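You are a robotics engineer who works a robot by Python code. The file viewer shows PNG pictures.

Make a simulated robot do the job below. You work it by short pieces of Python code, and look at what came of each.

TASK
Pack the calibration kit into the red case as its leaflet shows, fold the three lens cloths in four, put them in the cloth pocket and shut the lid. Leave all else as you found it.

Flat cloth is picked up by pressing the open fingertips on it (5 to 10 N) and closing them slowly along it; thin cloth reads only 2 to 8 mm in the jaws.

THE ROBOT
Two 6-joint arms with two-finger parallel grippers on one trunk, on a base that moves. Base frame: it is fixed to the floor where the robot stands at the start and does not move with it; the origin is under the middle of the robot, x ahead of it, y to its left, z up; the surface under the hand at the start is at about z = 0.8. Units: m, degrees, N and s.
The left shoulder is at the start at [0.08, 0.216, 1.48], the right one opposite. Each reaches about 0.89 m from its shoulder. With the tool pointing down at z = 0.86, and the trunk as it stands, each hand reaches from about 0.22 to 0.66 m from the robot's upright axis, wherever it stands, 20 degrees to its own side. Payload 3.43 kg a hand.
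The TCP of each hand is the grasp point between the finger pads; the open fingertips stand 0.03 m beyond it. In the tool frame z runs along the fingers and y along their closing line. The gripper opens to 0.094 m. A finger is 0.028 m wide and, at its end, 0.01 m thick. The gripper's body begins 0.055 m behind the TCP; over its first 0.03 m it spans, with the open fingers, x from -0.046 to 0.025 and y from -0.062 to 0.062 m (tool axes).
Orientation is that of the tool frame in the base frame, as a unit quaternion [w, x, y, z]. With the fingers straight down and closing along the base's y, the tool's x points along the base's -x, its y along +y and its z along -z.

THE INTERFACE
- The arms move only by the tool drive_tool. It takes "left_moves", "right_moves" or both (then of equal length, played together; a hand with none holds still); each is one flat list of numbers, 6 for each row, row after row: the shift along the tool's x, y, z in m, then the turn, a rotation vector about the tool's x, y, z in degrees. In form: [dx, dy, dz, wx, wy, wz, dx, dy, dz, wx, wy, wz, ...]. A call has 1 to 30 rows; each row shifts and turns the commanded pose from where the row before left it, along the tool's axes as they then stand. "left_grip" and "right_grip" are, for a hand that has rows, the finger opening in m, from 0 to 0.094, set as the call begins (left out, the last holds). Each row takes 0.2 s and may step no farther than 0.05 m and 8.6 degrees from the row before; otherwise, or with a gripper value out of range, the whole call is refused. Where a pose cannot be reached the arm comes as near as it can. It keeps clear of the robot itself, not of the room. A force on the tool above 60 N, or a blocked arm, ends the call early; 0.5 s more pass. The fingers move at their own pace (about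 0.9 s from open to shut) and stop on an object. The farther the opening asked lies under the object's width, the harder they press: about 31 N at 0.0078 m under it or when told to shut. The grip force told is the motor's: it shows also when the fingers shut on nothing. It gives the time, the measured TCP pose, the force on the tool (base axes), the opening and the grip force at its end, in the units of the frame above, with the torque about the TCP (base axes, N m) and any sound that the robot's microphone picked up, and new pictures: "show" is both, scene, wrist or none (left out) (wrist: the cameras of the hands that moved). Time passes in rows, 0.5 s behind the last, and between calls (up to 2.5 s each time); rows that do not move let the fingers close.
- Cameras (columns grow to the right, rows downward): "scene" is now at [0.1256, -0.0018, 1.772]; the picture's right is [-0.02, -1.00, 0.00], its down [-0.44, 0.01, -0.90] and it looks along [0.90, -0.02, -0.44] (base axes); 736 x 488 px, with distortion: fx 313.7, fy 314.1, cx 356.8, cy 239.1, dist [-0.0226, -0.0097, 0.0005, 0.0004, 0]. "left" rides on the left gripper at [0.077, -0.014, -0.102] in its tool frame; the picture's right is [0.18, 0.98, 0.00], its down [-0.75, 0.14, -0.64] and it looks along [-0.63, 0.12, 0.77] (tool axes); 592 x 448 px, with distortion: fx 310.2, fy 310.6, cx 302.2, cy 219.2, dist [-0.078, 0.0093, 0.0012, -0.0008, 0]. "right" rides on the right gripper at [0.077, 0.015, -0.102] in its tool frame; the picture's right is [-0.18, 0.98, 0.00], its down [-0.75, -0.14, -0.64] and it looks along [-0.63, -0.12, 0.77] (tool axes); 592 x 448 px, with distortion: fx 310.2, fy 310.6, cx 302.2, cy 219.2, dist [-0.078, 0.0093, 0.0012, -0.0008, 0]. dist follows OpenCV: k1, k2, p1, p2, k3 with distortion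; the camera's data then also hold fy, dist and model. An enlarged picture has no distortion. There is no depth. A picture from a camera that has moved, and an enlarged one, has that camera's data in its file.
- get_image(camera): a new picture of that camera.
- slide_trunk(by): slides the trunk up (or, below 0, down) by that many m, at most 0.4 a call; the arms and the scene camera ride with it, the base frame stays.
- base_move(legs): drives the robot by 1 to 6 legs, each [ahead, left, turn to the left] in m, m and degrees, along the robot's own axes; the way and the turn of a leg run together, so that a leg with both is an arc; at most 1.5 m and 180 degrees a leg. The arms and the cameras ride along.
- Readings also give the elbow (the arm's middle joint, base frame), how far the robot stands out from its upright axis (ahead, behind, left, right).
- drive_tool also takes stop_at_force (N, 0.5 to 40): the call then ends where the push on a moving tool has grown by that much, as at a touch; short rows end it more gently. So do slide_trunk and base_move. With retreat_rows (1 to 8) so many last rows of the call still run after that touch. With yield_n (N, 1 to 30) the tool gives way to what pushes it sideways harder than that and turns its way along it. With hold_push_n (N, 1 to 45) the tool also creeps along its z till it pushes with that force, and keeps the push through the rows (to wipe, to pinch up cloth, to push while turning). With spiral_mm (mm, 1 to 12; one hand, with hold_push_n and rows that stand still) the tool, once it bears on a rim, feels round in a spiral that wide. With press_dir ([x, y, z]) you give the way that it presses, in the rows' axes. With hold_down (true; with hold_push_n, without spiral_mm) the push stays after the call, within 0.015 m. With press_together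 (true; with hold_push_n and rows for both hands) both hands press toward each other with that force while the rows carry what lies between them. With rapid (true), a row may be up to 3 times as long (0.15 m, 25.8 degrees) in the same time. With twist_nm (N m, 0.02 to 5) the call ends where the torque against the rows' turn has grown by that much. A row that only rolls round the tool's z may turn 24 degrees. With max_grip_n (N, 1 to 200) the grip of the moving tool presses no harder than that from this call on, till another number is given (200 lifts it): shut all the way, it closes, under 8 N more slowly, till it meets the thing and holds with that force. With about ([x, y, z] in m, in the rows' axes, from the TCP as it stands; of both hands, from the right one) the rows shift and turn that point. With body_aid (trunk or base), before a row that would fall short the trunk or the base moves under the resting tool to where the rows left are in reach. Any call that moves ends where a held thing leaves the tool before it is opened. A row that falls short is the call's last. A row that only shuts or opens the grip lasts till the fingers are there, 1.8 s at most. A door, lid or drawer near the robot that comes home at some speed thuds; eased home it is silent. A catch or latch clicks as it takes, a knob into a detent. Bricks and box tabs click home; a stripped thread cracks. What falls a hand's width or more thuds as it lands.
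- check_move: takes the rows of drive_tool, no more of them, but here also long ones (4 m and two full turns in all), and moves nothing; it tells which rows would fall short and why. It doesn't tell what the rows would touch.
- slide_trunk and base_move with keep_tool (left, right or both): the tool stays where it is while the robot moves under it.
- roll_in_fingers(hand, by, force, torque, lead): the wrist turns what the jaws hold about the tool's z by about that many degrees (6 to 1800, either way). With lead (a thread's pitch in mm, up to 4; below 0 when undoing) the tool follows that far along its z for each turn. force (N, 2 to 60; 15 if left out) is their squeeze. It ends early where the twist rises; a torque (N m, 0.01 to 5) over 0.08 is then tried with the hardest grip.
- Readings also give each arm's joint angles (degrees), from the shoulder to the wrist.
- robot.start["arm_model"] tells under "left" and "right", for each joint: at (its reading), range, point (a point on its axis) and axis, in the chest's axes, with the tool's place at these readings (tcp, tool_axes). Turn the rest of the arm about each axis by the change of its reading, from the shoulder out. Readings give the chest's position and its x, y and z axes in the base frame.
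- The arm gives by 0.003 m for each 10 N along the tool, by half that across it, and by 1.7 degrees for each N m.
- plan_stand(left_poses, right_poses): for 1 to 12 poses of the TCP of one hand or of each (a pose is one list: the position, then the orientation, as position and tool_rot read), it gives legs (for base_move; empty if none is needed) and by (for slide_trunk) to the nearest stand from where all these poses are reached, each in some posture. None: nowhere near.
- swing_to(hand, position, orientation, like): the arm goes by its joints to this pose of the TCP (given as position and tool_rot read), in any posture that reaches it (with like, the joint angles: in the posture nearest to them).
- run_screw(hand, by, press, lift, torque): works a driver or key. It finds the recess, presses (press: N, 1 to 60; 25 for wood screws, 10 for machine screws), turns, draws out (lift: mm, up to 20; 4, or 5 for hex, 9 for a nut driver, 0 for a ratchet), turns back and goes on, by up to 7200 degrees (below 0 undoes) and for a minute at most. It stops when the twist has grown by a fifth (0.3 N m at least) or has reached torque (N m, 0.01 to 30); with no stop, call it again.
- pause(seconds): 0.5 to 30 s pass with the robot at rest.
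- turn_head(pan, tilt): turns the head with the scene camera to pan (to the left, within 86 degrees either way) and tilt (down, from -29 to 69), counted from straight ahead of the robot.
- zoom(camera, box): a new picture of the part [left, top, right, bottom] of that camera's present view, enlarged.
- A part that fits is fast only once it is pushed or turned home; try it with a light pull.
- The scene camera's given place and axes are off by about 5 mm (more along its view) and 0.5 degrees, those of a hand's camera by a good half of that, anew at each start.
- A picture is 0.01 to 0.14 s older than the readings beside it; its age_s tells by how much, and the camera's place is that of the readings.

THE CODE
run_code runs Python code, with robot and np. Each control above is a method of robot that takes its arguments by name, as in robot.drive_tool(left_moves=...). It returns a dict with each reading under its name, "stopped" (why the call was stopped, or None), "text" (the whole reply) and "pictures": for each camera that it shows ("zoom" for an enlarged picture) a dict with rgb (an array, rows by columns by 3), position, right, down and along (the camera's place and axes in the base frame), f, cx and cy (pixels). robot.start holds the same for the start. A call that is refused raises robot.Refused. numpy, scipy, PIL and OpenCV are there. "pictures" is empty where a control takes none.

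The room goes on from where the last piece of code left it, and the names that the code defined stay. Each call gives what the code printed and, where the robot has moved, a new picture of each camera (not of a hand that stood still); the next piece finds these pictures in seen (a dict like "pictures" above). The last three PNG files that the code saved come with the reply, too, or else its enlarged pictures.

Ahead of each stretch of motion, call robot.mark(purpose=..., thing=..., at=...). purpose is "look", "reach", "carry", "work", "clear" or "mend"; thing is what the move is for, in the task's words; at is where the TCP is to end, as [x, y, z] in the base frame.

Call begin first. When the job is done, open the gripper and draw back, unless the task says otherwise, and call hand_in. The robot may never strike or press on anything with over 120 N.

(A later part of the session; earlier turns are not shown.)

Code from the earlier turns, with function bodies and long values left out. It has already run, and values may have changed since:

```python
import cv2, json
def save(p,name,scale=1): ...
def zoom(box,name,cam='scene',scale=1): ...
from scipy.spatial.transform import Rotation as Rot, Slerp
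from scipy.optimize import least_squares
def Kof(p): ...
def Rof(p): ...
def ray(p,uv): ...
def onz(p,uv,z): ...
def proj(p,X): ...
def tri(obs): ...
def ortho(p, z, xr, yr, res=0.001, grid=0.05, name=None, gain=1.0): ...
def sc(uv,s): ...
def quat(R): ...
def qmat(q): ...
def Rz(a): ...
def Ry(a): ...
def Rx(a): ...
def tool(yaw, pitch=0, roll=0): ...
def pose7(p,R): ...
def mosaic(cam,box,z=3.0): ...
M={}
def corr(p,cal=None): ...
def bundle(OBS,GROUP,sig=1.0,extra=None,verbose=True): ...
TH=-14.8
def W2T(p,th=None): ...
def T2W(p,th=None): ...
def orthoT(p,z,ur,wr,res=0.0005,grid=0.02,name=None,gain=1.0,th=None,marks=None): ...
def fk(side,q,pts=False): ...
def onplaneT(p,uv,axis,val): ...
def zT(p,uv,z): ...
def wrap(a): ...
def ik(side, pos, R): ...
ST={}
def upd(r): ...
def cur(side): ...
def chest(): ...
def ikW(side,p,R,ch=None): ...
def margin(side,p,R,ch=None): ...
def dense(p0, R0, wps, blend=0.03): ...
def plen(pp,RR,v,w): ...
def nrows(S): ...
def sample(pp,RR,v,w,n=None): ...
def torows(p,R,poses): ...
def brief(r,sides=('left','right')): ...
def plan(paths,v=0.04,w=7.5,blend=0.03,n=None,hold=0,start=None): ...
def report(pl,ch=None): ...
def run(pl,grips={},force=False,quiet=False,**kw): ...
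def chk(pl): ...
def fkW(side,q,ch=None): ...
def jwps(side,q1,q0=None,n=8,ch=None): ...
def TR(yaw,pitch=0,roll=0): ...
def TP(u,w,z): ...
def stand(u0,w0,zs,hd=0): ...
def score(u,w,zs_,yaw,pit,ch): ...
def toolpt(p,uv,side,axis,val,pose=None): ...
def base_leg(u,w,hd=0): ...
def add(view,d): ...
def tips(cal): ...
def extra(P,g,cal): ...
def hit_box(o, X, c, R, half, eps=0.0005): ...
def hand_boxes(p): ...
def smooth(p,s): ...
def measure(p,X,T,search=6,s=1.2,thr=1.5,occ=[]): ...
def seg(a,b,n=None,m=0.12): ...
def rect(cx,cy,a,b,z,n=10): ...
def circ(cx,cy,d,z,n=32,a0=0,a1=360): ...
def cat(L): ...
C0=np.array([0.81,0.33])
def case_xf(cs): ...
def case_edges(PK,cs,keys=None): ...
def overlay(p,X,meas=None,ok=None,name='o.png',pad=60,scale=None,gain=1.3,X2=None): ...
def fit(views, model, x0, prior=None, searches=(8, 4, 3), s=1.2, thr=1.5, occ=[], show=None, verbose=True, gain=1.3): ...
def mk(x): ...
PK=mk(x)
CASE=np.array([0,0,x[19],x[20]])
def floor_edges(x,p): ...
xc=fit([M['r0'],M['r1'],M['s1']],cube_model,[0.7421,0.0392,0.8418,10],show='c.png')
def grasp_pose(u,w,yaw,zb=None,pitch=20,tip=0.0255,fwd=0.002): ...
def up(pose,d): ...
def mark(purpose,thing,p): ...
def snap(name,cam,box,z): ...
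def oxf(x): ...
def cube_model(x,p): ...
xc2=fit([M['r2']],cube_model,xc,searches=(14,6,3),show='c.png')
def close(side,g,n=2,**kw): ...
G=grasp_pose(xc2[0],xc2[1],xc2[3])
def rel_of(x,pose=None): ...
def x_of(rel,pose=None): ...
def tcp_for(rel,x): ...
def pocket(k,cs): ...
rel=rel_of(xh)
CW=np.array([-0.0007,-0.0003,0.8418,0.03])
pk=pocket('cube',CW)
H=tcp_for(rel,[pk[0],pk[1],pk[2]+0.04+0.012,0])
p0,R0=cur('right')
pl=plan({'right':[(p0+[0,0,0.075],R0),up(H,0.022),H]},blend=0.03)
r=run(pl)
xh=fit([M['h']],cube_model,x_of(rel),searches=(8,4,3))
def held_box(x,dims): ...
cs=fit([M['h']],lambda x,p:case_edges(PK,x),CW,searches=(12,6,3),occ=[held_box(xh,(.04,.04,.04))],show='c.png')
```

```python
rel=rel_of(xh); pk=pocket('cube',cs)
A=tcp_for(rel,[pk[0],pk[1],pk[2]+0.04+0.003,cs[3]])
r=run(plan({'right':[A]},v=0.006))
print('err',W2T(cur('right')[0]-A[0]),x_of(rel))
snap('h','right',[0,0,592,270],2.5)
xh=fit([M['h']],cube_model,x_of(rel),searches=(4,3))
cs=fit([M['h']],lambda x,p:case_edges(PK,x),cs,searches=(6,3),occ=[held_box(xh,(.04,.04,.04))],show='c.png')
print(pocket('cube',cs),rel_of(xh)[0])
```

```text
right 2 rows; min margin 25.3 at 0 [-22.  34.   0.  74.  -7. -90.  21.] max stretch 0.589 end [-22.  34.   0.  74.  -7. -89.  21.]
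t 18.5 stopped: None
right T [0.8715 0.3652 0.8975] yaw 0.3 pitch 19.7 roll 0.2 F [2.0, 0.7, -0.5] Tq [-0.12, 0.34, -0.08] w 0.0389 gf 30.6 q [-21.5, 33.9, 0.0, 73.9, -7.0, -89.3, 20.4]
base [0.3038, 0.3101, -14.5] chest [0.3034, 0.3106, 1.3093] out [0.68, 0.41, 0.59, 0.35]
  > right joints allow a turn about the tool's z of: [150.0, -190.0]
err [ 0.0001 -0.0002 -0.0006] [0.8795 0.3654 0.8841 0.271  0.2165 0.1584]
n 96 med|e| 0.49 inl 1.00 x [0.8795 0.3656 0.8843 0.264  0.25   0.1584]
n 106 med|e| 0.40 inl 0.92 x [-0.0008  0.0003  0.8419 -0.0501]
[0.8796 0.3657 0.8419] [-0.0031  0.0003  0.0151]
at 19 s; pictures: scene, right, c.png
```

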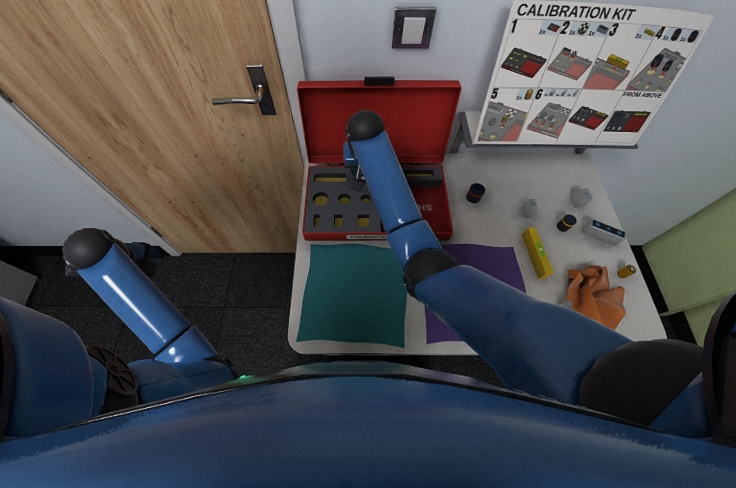

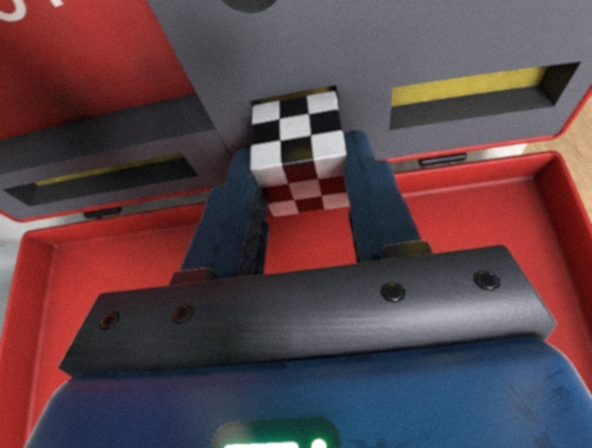

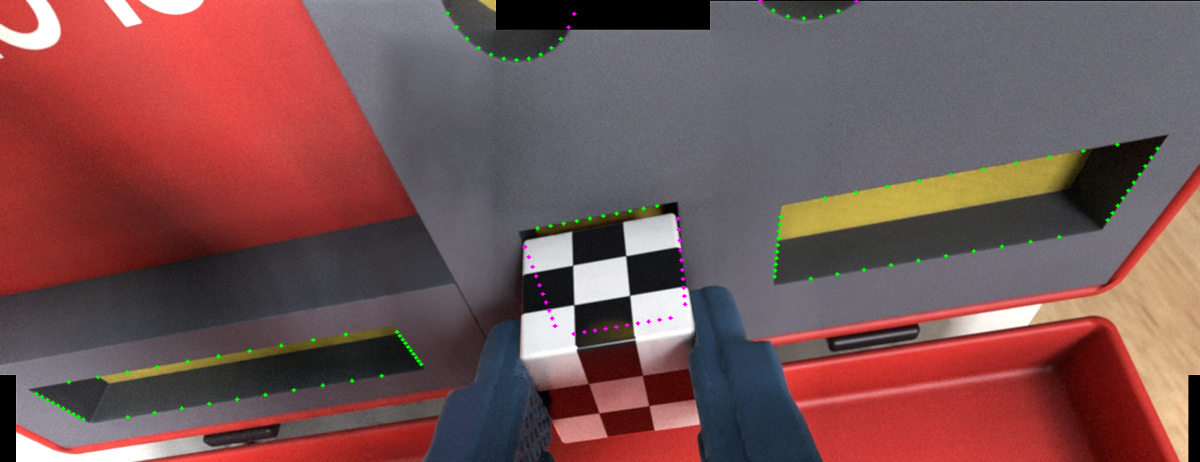

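```python
def shift(side,d,n=None,v=0.01,hold=0,**kw):
    p,R=cur(side); d=T2W(d)
    if n is None: n=max(1,int(np.ceil(np.linalg.norm(d)/v)))
    rows=list(R.T@d/n)+[0,0,0]
    r=upd(robot.drive_tool(**{side+'_moves':[float(a) for a in rows*n+[0]*6*hold]},**kw)); return r
r=shift('right',[0,0,-0.0215],v=0.005,stop_at_force=7); brief(r,['right']); print(x_of(rel), 'seated top',pk[2]-0.0182+0.04)
```

```text
t 19.9 stopped: None
right T [0.8711 0.3654 0.8766] yaw 0.1 pitch 19.9 roll 0.2 F [3.5, -0.5, -0.9] Tq [0.08, 0.18, 0.06] w 0.0389 gf 30.4 q [-21.5, 33.0, 0.0, 71.5, -7.1, -85.9, 21.0]
base [0.3039, 0.3101, -14.5] chest [0.3036, 0.3106, 1.3093] out [0.68, 0.41, 0.59, 0.35]
  > right joints allow a turn about the tool's z of: [150.0, -190.0]
[ 0.8791  0.3656  0.8633  0.1637 -0.0048  0.2065] seated top 0.8635420672239322
at 20 s; pictures: scene, right
```

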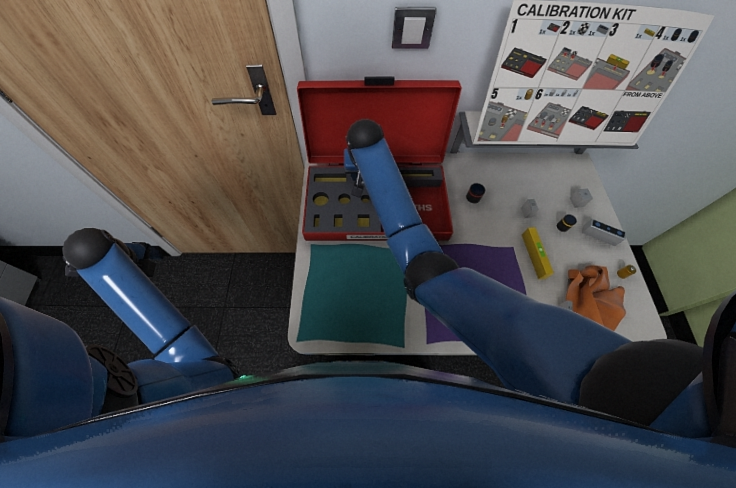

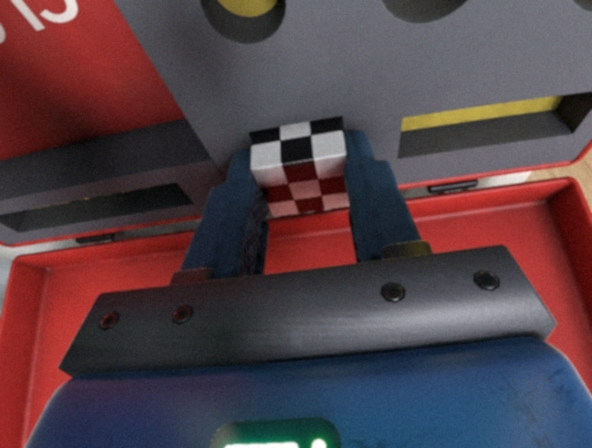

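```python
snap('s4','scene',[450,160,670,360],5);save(M['s4'],'a.png')
def box_edges(x,dims,p,n=10,parts='tbv',bev=0.0003):
    a,b,h=dims; c,R=oxf(x); cl=R.T@(p['position']-c)
    a2,b2=a/2-bev,b/2-bev
    L=rect(0,0,2*a2,2*b2,-bev,n) if 't' in parts else []
    if 'vis' not in p: p['vis']={}
    key=(round(a,2),round(b,2),round(x[0],1),round(x[1],1),id(p))
    vis=(cl[0]>a/2+.015,cl[1]<-b/2-.015,cl[0]<-a/2-.015,cl[1]>b/2+.015)
    vis=p['vis'].setdefault(VKEY,vis)
    B=rect(0,0,2*a2,2*b2,-h+bev,n)
    cs_=[(a2,b2),(a2,-b2),(-a2,-b2),(-a2,b2)]
    for i in range(4):
        if vis[i] and 'b' in parts: L.append(B[i])
        if (vis[i] or vis[i-1]) and 'v' in parts: L.append(seg((*cs_[i],0),(*cs_[i],-h),max(4,n*2//3)))
    X,T=cat(L); return X@R.T+c,T@R.T
def cam_marks(x,p,d=(0.028,0.0125,0.008)):
    c,R=oxf(x); X,T=cat(circ(d[0],0,d[1],0,16)+circ(-d[0],0,d[1],0,16)+circ(0,0,d[2],0,12)); return X@R.T+c,T@R.T
V=[M[k] for k in('r0','s2','s3','s4')]
x=fit(V,lambda x,p:cam_marks(x[:4],p,x[4:]),[0.713,-0.277,0.8435,63,0.028,0.0125,0.008],searches=(6,3));XC=x
VKEY='cam'
x=fit(V,lambda x,p:box_edges(XC[:4],x,p),[0.09,0.026,0.042],searches=(4,3),show=None)
overlay(M['s4'],np.vstack([box_edges(XC[:4],x,M['s4'])[0],cam_marks(XC[:4],M['s4'],XC[4:])[0]]),name='b.png')
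overlay(M['r0'],np.vstack([box_edges(XC[:4],x,M['r0'])[0],cam_marks(XC[:4],M['r0'],XC[4:])[0]]),name='c.png');
```

```text
n 176 med|e| 0.18 inl 1.00 x [ 0.714  -0.2786  0.8413 62.6198  0.0281  0.0122  0.0081]
n 272 med|e| 0.58 inl 0.87 x [0.0895 0.0245 0.0405]
at 20 s; pictures: a.png, b.png, c.png
```

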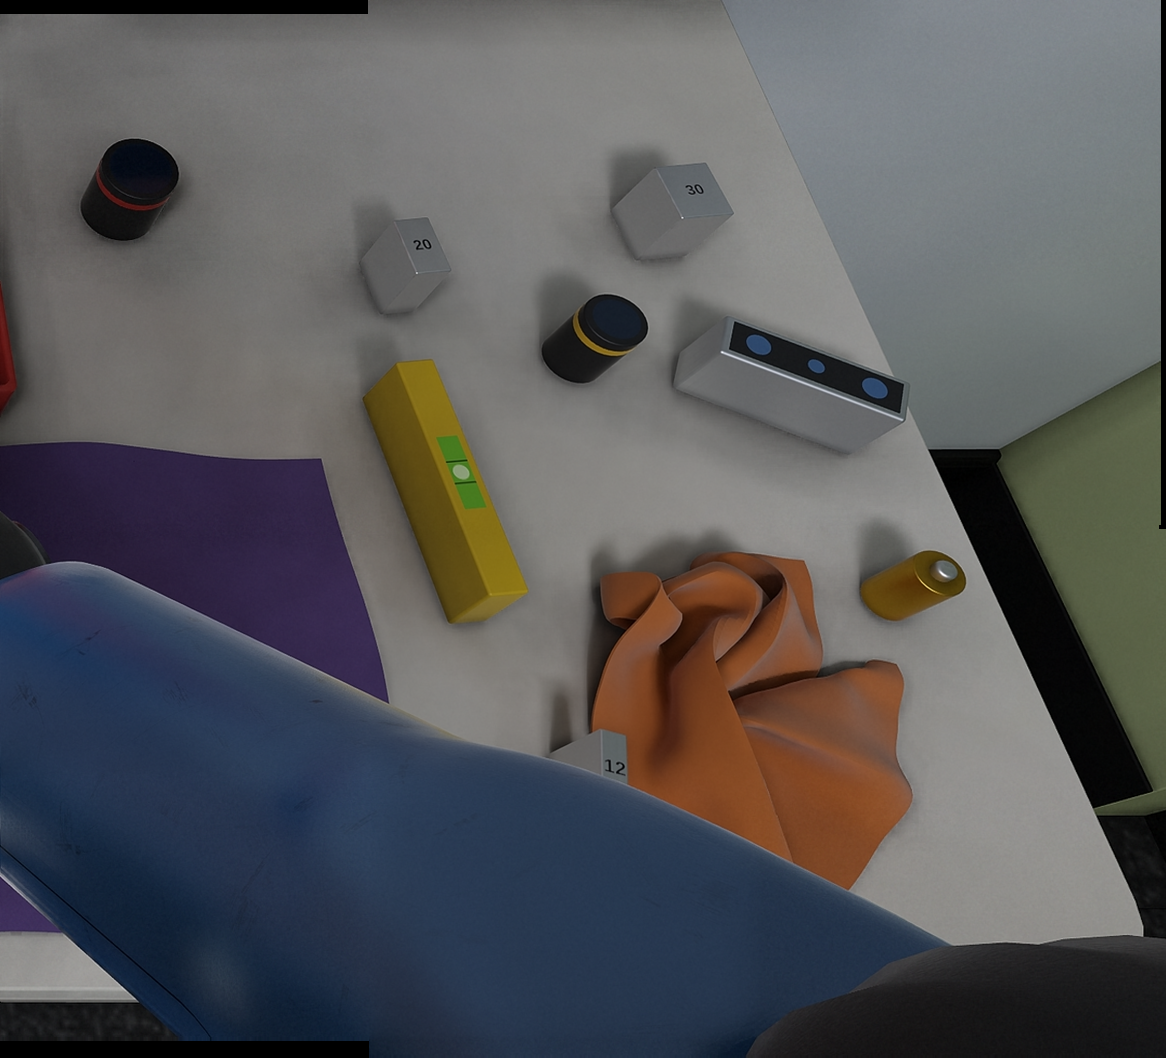

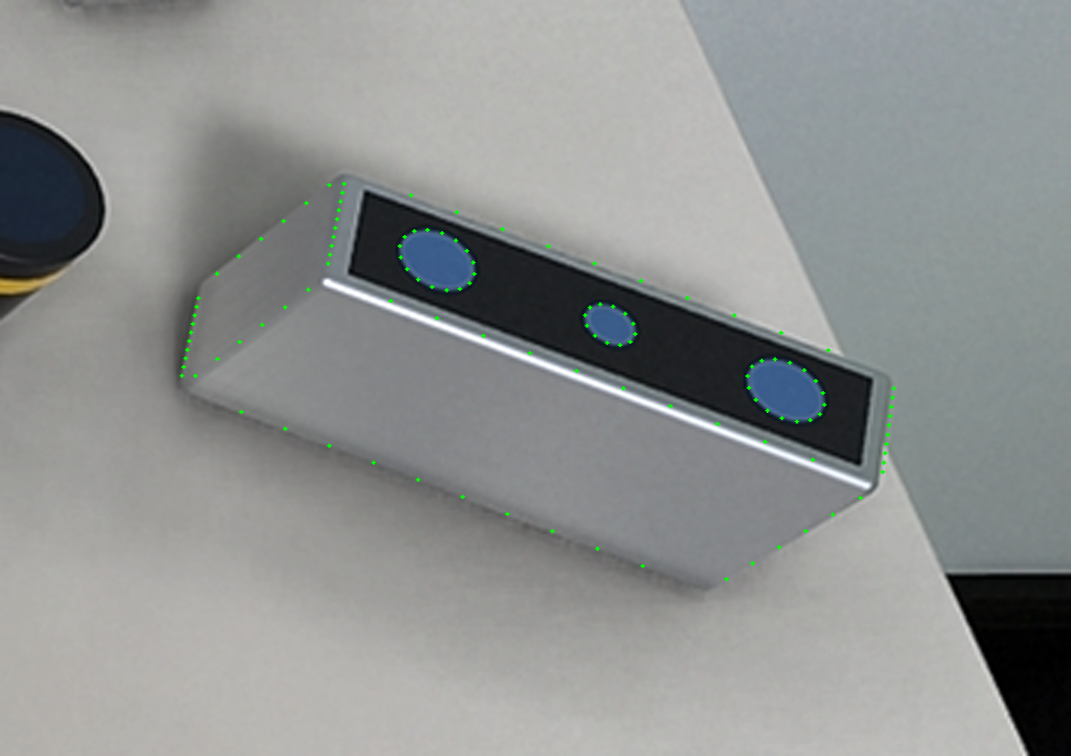

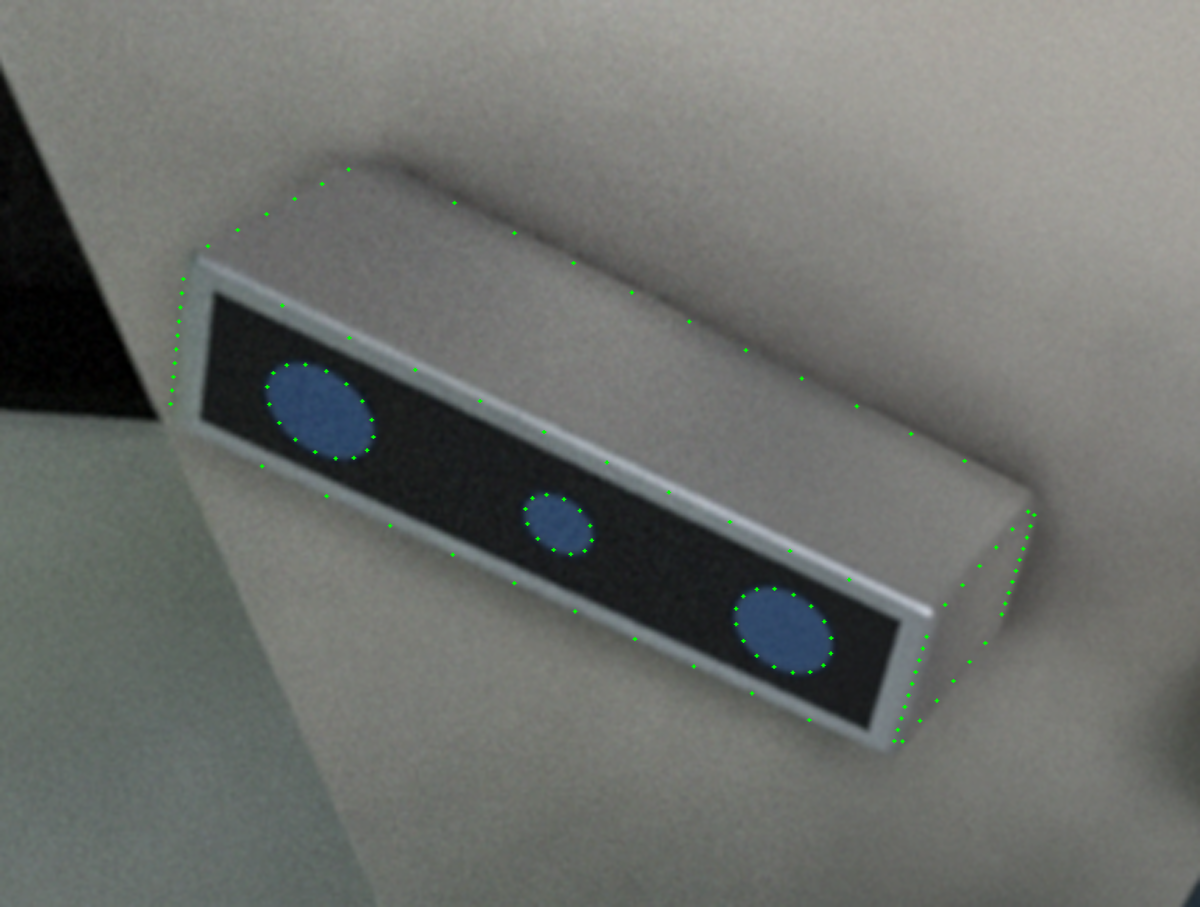

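```python
def xf(L,x):
    c,R=oxf(x); X,T=cat(L); return X@R.T+c,T@R.T
x=fit(V,lambda x,p:xf(rect(0,0,x[0],x[1],0),XC[:4]),[0.083,0.019],searches=(4,3)); CR=x
def cam_model(x,p): return xf(circ(0.028,0,0.0121,0,16)+circ(-0.028,0,0.0121,0,16)+circ(0,0,0.008,0,12)+rect(0,0,CR[0],CR[1],0,12),x)
s4=corr(M['s4']);s3=corr(M['s3'])
def lev_marks(x,p,d=(0.04,0.011,0.008,0.006)):
    return xf(rect(0,0,d[0],d[1],0,8)+circ(0,0,d[2],0,16),x)
V=[M[k] for k in('r0','s1','s4')]
XL=fit(V,lambda x,p:lev_marks(x[:4],p,x[4:]),[0.6535,-0.0796,0.8412,5,0.04,0.011,0.008],searches=(6,3))
VKEY='lev'
print(fit(V,lambda x,p:box_edges(XL[:4],x,p),[0.13,0.02,0.039],searches=(4,3)))
def cyl_edges(x,d,h,p,parts='tbs',n=24):
    c,R=oxf(np.r_[x[:3],0] if len(x)<6 else x); cl=R.T@(p['position']-c); a=np.degrees(np.arctan2(cl[1],cl[0])); hs=np.degrees(np.arccos(min(0.9,d/2/np.hypot(*cl[:2]))))
    L=[]
    if 't' in parts: L+=circ(0,0,d-0.0006,-0.0003,n,a+hs,a+360-hs)
    if 'b' in parts: L+=circ(0,0,d-0.0006,-h+0.0003,n,a-hs+10,a+hs-10)
    if 's' in parts:
        for t in np.radians([a-hs,a+hs]): L.append(seg((d/2*np.cos(t),d/2*np.sin(t),0),(d/2*np.cos(t),d/2*np.sin(t),-h),8))
    X,T=cat(L); return X@R.T+c,T@R.T
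XR=fit([M[k] for k in('r0','r1','r2','s1','s3','s4')],lambda x,p:cyl_edges(x[:3],x[3],x[4],p),[0.840,0.047,0.842,0.042,0.04],searches=(8,4,3))
XY=fit([M[k] for k in('r0','s2','s4')],lambda x,p:cyl_edges(x[:3],x[3],x[4],p),[0.741,-0.183,0.842,0.032,0.04],searches=(8,4,3))
XB=fit([M[k] for k in('r0','s2','s3','s4')],lambda x,p:cyl_edges(x[:3],x[3],x[4],p),[0.602,-0.299,0.838,0.024,0.036],searches=(8,4,3))
print(zT(s4,[(657,165),(707,163),(734,213),(682,218)],0.842));print(zT(s4,[(395,219),(429,218),(451,269),(417,272)],0.842));print(zT(s3,[(1123,624),(1143,627),(1146,687),(1126,684)],0.842))
ims=[overlay(M['s4'],cyl_edges(X[:3],X[3],X[4],M['s4'])[0],name=None,scale=3,pad=30)[:400,:400] for X in(XR,XY,XB)]+[overlay(M['r0'],cyl_edges(X[:3],X[3],X[4],M['r0'])[0],name=None,scale=2.2,pad=30)[:400,:400] for X in(XR,XY,XB)]
def tile(ims,nc=3):
    h=max(i.shape[0] for i in ims);w=max(i.shape[1] for i in ims);nr=-(-len(ims)//nc);o=np.zeros((h*nr,w*nc,3),np.uint8)
    for k,i in enumerate(ims): o[k//nc*h:k//nc*h+i.shape[0],k%nc*w:k%nc*w+i.shape[1]]=i
    return o
save(tile(ims),'a.png')
overlay(M['r0'],np.vstack([box_edges(XL[:4],[.13,.02,.039],M['r0'])[0],lev_marks(XL[:4],M['r0'],XL[4:])[0]]),name='c.png');
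```

```text
n 160 med|e| 0.37 inl 1.00 x [0.0818 0.0189]
n 144 med|e| 0.20 inl 0.97 x [ 0.6534 -0.0796  0.8416  5.4659  0.0398  0.0107  0.0082]
n 214 med|e| 0.60 inl 0.88 x [0.1303 0.0204 0.0395]
[0.1303 0.0204 0.0395]
n 359 med|e| 0.35 inl 0.85 x [0.8391 0.0474 0.8432 0.0415 0.0404]
n 171 med|e| 0.25 inl 0.95 x [ 0.7414 -0.1838  0.843   0.0314  0.0409]
n 254 med|e| 0.26 inl 0.96 x [ 0.6014 -0.2989  0.837   0.0236  0.0352]
[[ 0.8415 -0.2385  0.842 ]
 [ 0.8428 -0.2664  0.842 ]
 [ 0.8092 -0.2695  0.842 ]
 [ 0.8059 -0.2403  0.842 ]]
[[ 0.8055 -0.0852  0.842 ]
 [ 0.8061 -0.1037  0.842 ]
 [ 0.7731 -0.1068  0.842 ]
 [ 0.7713 -0.0882  0.842 ]]
[[ 0.5215 -0.1077  0.842 ]
 [ 0.5198 -0.1186  0.842 ]
 [ 0.4854 -0.1093  0.842 ]
 [ 0.487  -0.0986  0.842 ]]
at 20 s; pictures: a.png, c.png
```

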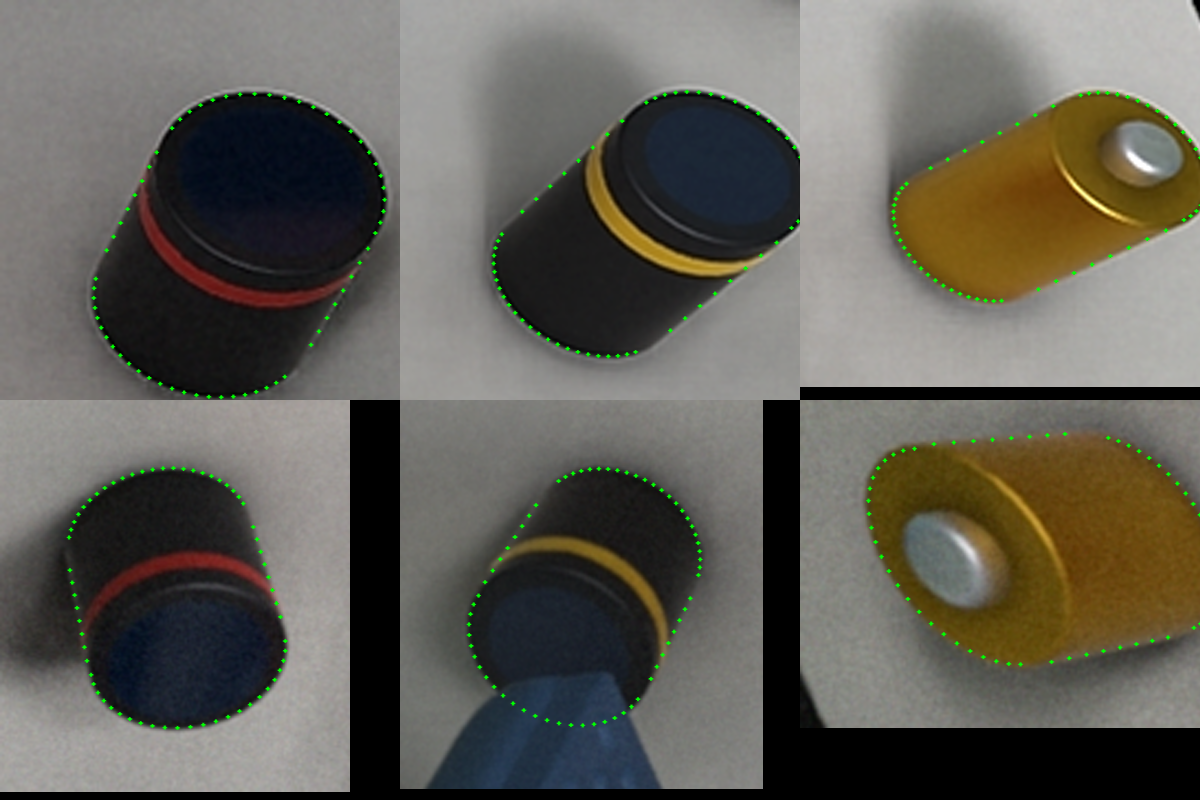

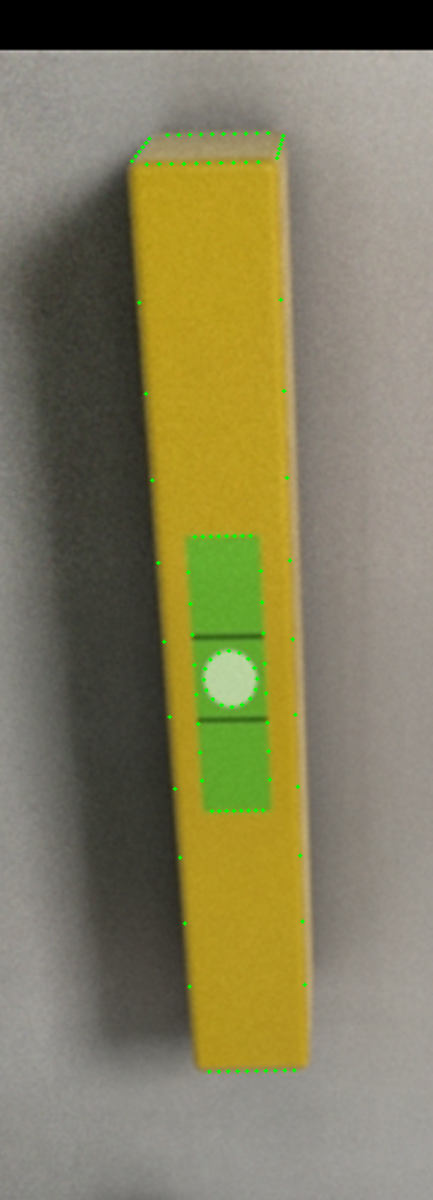

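```python
p0,R0=cur('right')
mark('clear','checker cube',p0+[0,0,0.05])
r=close('right',0.05,n=1); print(ST['right_gripper_width'])
G=grasp_pose(XC[0]-0.0005,XC[1],XC[3]-180)
mark('reach','stereo camera',G[0])
mid=(TP(0.76,0.03,0.935),TR(-45,20))
pl=plan({'right':[(p0+T2W([-0.005,0,0.06]),R0),mid,up(G,0.06),up(G,0.04)]},v=0.045,w=8)
r=run(pl)
snap('h','right',[0,0,592,270],2.5)
x=fit([M['h']],cam_model,np.r_[XC[:3],XC[3]-180],searches=(14,6,3),show='c.png')
```

```text
0.0499
right 20 rows; min margin 7.0 at 9 [  12.   18.    0.  107.  -12. -108.   30.] max stretch 0.629 end [ 39.  42.   0.  59. -20. -96.  75.]
t 25.0 stopped: None
right T [ 0.717  -0.2722  0.8945] yaw -117.6 pitch 20.0 roll -0.4 F [0.7, -0.2, 0.6] Tq [0.22, 0.15, 0.0] w 0.0499 gf 0.1 q [39.5, 42.0, 0.0, 58.6, -19.8, -96.4, 75.2]
base [0.3038, 0.3101, -14.5] chest [0.3034, 0.3107, 1.3093] out [0.59, 0.41, 0.59, 0.69]
  > right joints allow a turn about the tool's z of: [90.0, -240.0]
n 54 med|e| 0.56 inl 0.67 x [   0.711    -0.2816    0.8359 -117.4088]
at 25 s; pictures: scene, right, c.png
```

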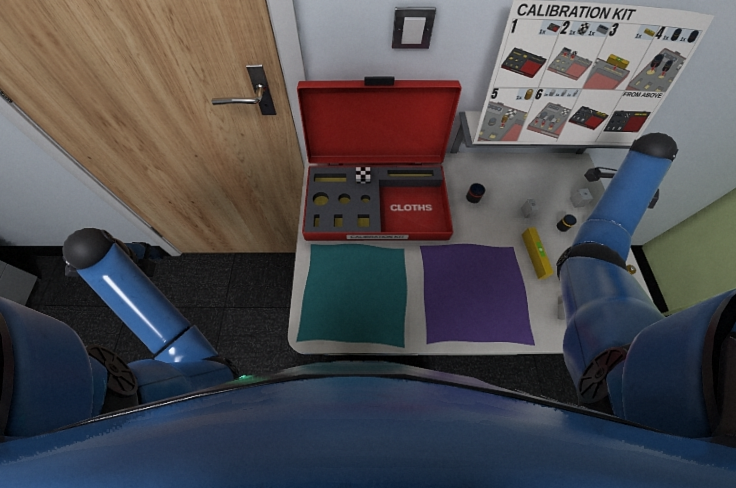

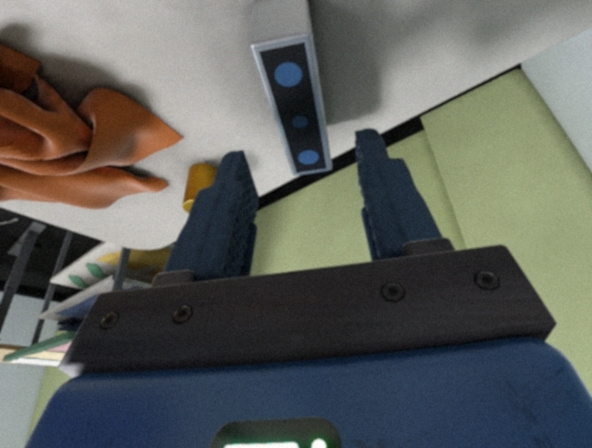

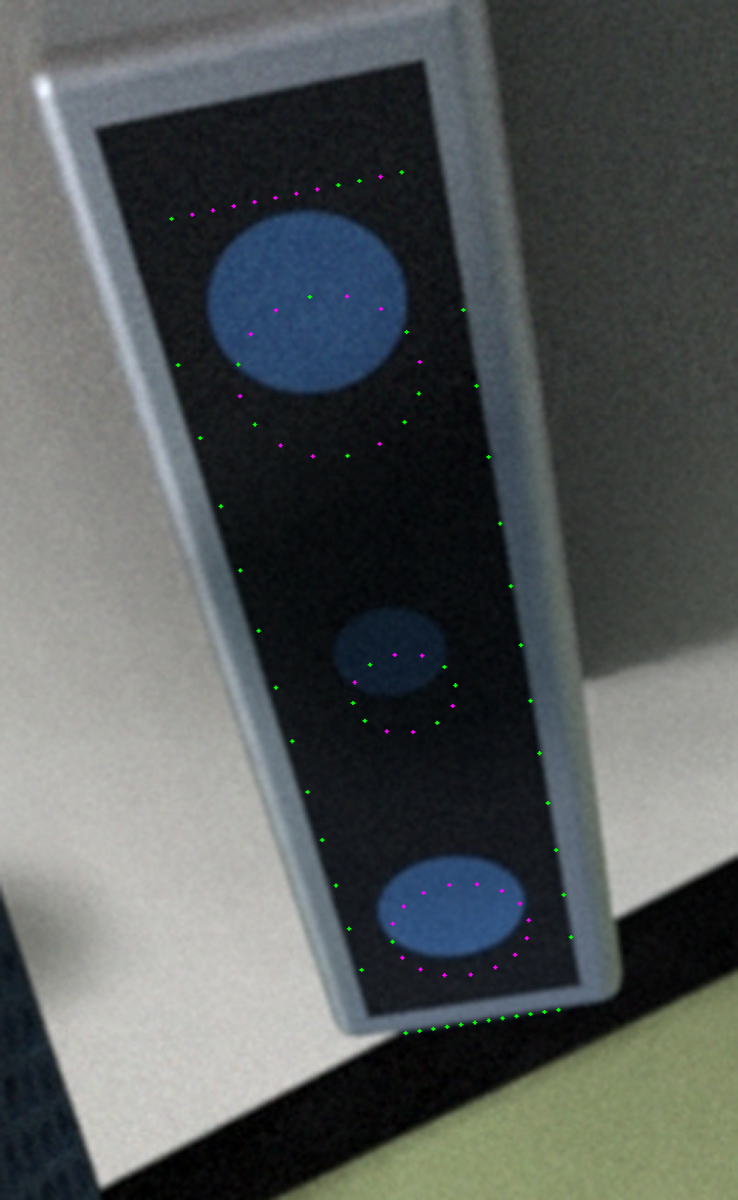

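```python
def base_pic(cam):
    p=dict(robot.get_image(camera=cam)['pictures'][cam]); p['cam']=cam
    if cam!='scene': p['tcp']=cur(cam);p['width']=ST[cam+'_gripper_width']
    return p
def pnp(p,pts,uvs,x0,prior=None):
    q=corr(p);x0=np.array(x0,float)
    def f(x):
        c,R=oxf(x); r=(proj(q,np.array(pts)@R.T+c)-np.array(uvs)).ravel()
        return r if prior is None else np.r_[r,(x-x0)/np.array(prior)]
    s=least_squares(f,x0,x_scale='jac'); print('pnp',s.x,np.round(s.fun,1)); return s.x
b=base_pic('right')
x=pnp(b,[(-0.028,0,0),(0,0,0),(0.028,0,0)],[(288,74),(299,122),(308,157)],np.r_[XC[:3],XC[3]-180])
x=fit([M['h']],cam_model,x,searches=(8,4,3),show='c.png')
x6=fit([M['h']],cam_model,np.r_[x,0,0],searches=(3,3))
M['hcam']=M['h']
```

```text
pnp [   0.7157   -0.2731    0.8417 -117.5922] [-0.1  0.2  0.3 -0.4 -0.2  0.3]
n 92 med|e| 0.42 inl 1.00 x [   0.7156   -0.2736    0.8411 -117.432 ]
n 92 med|e| 0.40 inl 1.00 x [   0.7158   -0.2733    0.8416 -117.4608    0.3604    1.1498]
at 25 s; pictures: c.png
```

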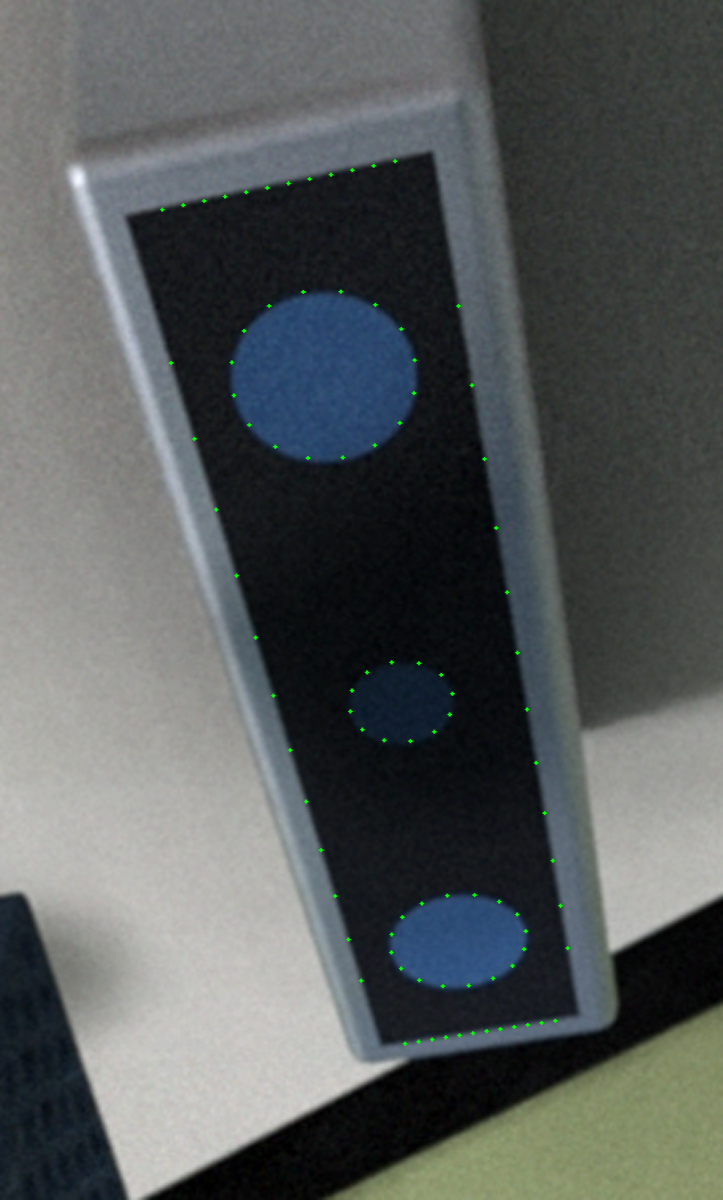

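```python
def coarse(p,model,x,rng=0.007,step=0.0005,occ=[],s=2.0,dz=(0,)):
    G_=smooth(p,s); gx=cv2.Sobel(G_,cv2.CV_32F,1,0)/8;gy=cv2.Sobel(G_,cv2.CV_32F,0,1)/8
    q=corr(p);X,T=model(np.array(x,float),p);H,W=G_.shape[:2]
    ok=np.ones(len(X),bool)
    for b in hand_boxes(p)+list(occ): ok&=~hit_box(q['position'],X,*b)
    X=X[ok];T=T[ok]; t=proj(q,X+T*0.0005)-proj(q,X); t/=np.linalg.norm(t,axis=1,keepdims=True)+1e-12; n=np.c_[-t[:,1],t[:,0]]
    best=(-1,None)
    for z in dz:
      for du in np.arange(-rng,rng+1e-9,step):
        for dw in np.arange(-rng,rng+1e-9,step):
            uv=np.round(proj(q,X+T2W([du,dw,z]))).astype(int); ins=(uv[:,0]>=0)&(uv[:,0]<W)&(uv[:,1]>=0)&(uv[:,1]<H)
            i,j=uv[ins,1],uv[ins,0]
            g=np.linalg.norm(gx[i,j]*n[ins,:1]+gy[i,j]*n[ins,1:],axis=1)
            sc_=np.sqrt(np.minimum(g,12)).sum()
            if sc_>best[0]: best=(sc_,(du,dw,z))
    x=np.array(x,float);x[:3]+=best[1];return x
G=grasp_pose(x[0],x[1],x[3])
mark('reach','stereo camera',G[0])
r=run(plan({'right':[G]},v=0.02))
r=close('right',0.017,n=1); brief(r,['right'])
snap('h','right',[150,0,450,250],3);
xh=fit([M['h']],cam_model,np.r_[x,0,0],searches=(10,5,3),prior=[1,1,1,10,0.3,0.3],show='c.png')
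rel=rel_of(xh);print(rel[0])
```

```text
right 4 rows; min margin 19.8 at 0 [ 39.  42.   0.  58. -20. -95.  76.] max stretch 0.642 end [ 39.  41.   0.  53. -20. -90.  78.]
t 26.0 stopped: None
right T [ 0.7191 -0.2661  0.8539] yaw -117.5 pitch 19.8 roll 0.1 F [1.0, -0.3, 1.2] Tq [0.19, 0.14, 0.09] w 0.0499 gf 0.1 q [39.0, 41.2, 0.0, 53.0, -19.4, -90.1, 78.0]
base [0.3038, 0.3101, -14.5] chest [0.3032, 0.3105, 1.3093] out [0.59, 0.41, 0.59, 0.68]
  > right joints allow a turn about the tool's z of: [90.0, -250.0]
t 26.8 stopped: None
right T [ 0.7194 -0.2663  0.8537] yaw -117.5 pitch 19.9 roll 0.0 F [1.0, -0.1, 0.9] Tq [0.14, 0.14, 0.06] w 0.0253 gf 25.9 q [39.0, 41.2, 0.0, 52.9, -19.5, -90.0, 78.0]
base [0.3038, 0.3101, -14.5] chest [0.3032, 0.3105, 1.3093] out [0.6, 0.41, 0.59, 0.68]
  > right joints allow a turn about the tool's z of: [90.0, -250.0]
n 91 med|e| 0.44 inl 0.85 x [   0.7151   -0.2732    0.8412 -117.6237    0.016     0.0916]
[-0.0034 -0.0006  0.0145]
at 27 s; pictures: scene, right, c.png
```

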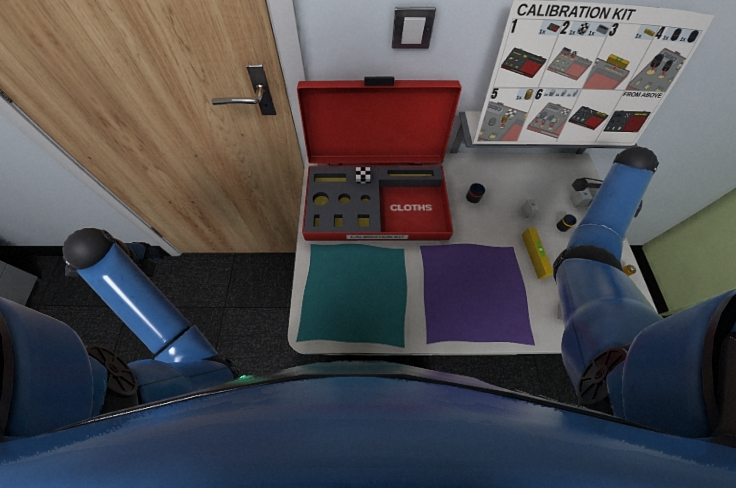

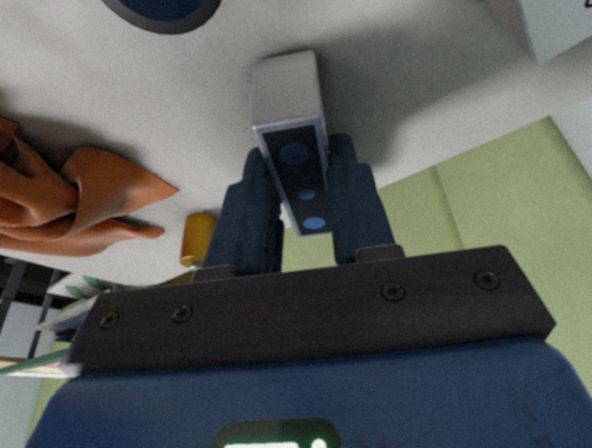

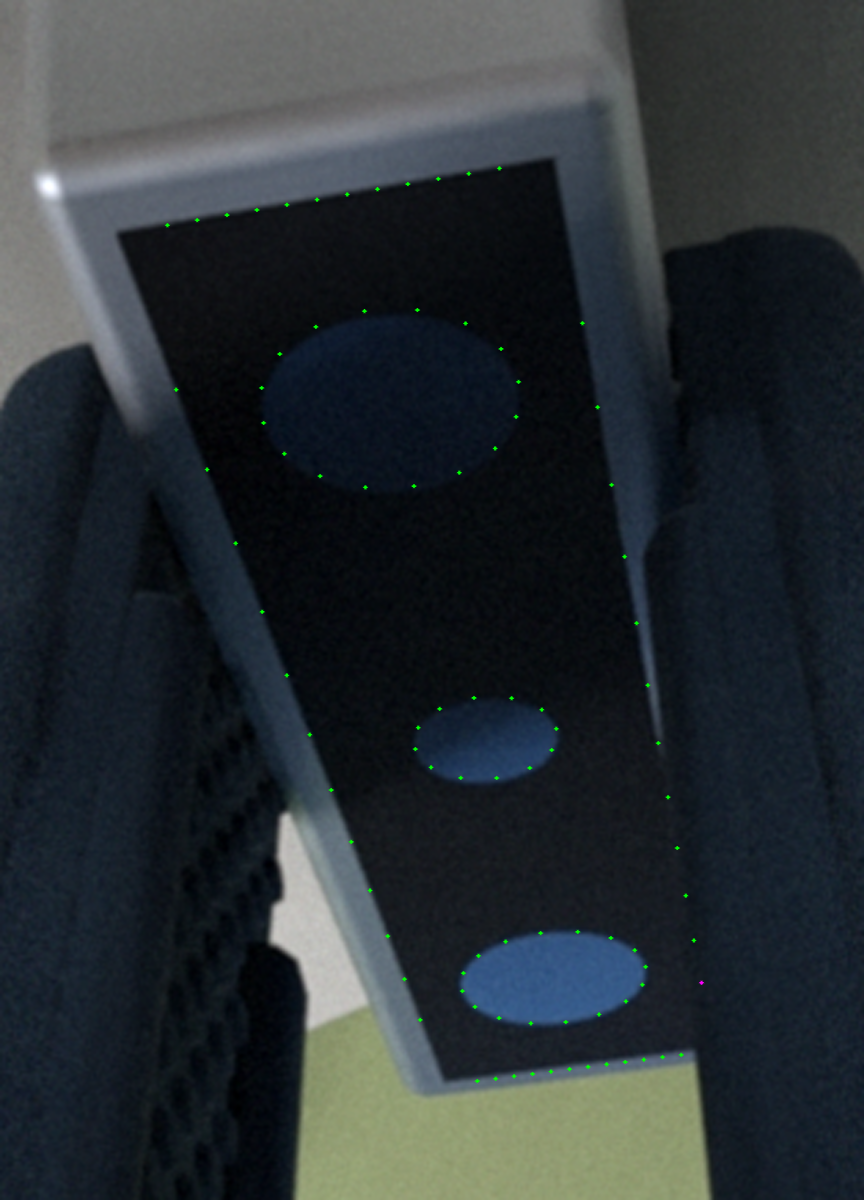

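```python
CW=np.array([-0.0008,0.0002,0.8418,0.0])
pk=pocket('camera',CW)
H=tcp_for(rel,[pk[0],pk[1],pk[2]+0.04+0.010,90])
p0,R0=cur('right')
mark('carry','stereo camera',up(H,-0.028)[0])
wps=[(p0+[0,0,0.075],R0),(TP(0.77,-0.02,0.935),TR(-50,20)),(TP(0.82,0.23,0.938),TR(20,20)),up(H,0.036),H]
pl=plan({'right':wps},v=0.045,w=8.2,blend=0.025)
r=run(pl)
snap('h','right',[0,0,592,270],2.5)
xh=fit([M['h']],cam_model,x_of(rel),searches=(8,4,3),prior=[1,1,1,10,0.5,0.3],show='b.png')
occ=[held_box(xh,(.09,.026,.04)),held_box(np.r_[pocket('cube',CW)+[0,0,0.022],0],(.04,.04,.04))]
cm=lambda x,p:case_edges(PK,x)
cs=fit([M['h']],cm,coarse(M['h'],cm,CW,occ=occ),searches=(8,4,3),occ=occ,show='c.png')
print(pocket('camera',cs),rel_of(xh)[0])
```

```text
right 29 rows; min margin 8.8 at 8 [  21.   23.    0.  100.  -13. -106.   35.] max stretch 0.659 end [-20.  51.   0.  43.  19. -87. -69.]
t 33.1 stopped: None
right T [0.8761 0.4523 0.9026] yaw 90.4 pitch 19.8 roll -0.1 F [-1.2, 0.3, -1.3] Tq [-0.02, 0.07, 0.06] w 0.0253 gf 26.1 q [-20.6, 50.4, 0.0, 44.2, 18.5, -87.6, -69.3]
base [0.3038, 0.3101, -14.5] chest [0.3033, 0.3103, 1.3093] out [0.71, 0.41, 0.58, 0.35]
  > right joints allow a turn about the tool's z of: [240.0, -100.0]
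n 67 med|e| 0.51 inl 0.75 x [ 0.8775  0.4604  0.8907 90.475  -0.9584  1.7774]
n 125 med|e| 0.32 inl 0.98 x [ 0.0034 -0.0018  0.8416 -0.0683]
[0.884  0.4574 0.8416] [-0.0035 -0.0015  0.0139]
at 33 s; pictures: scene, right, b.png, c.png
```

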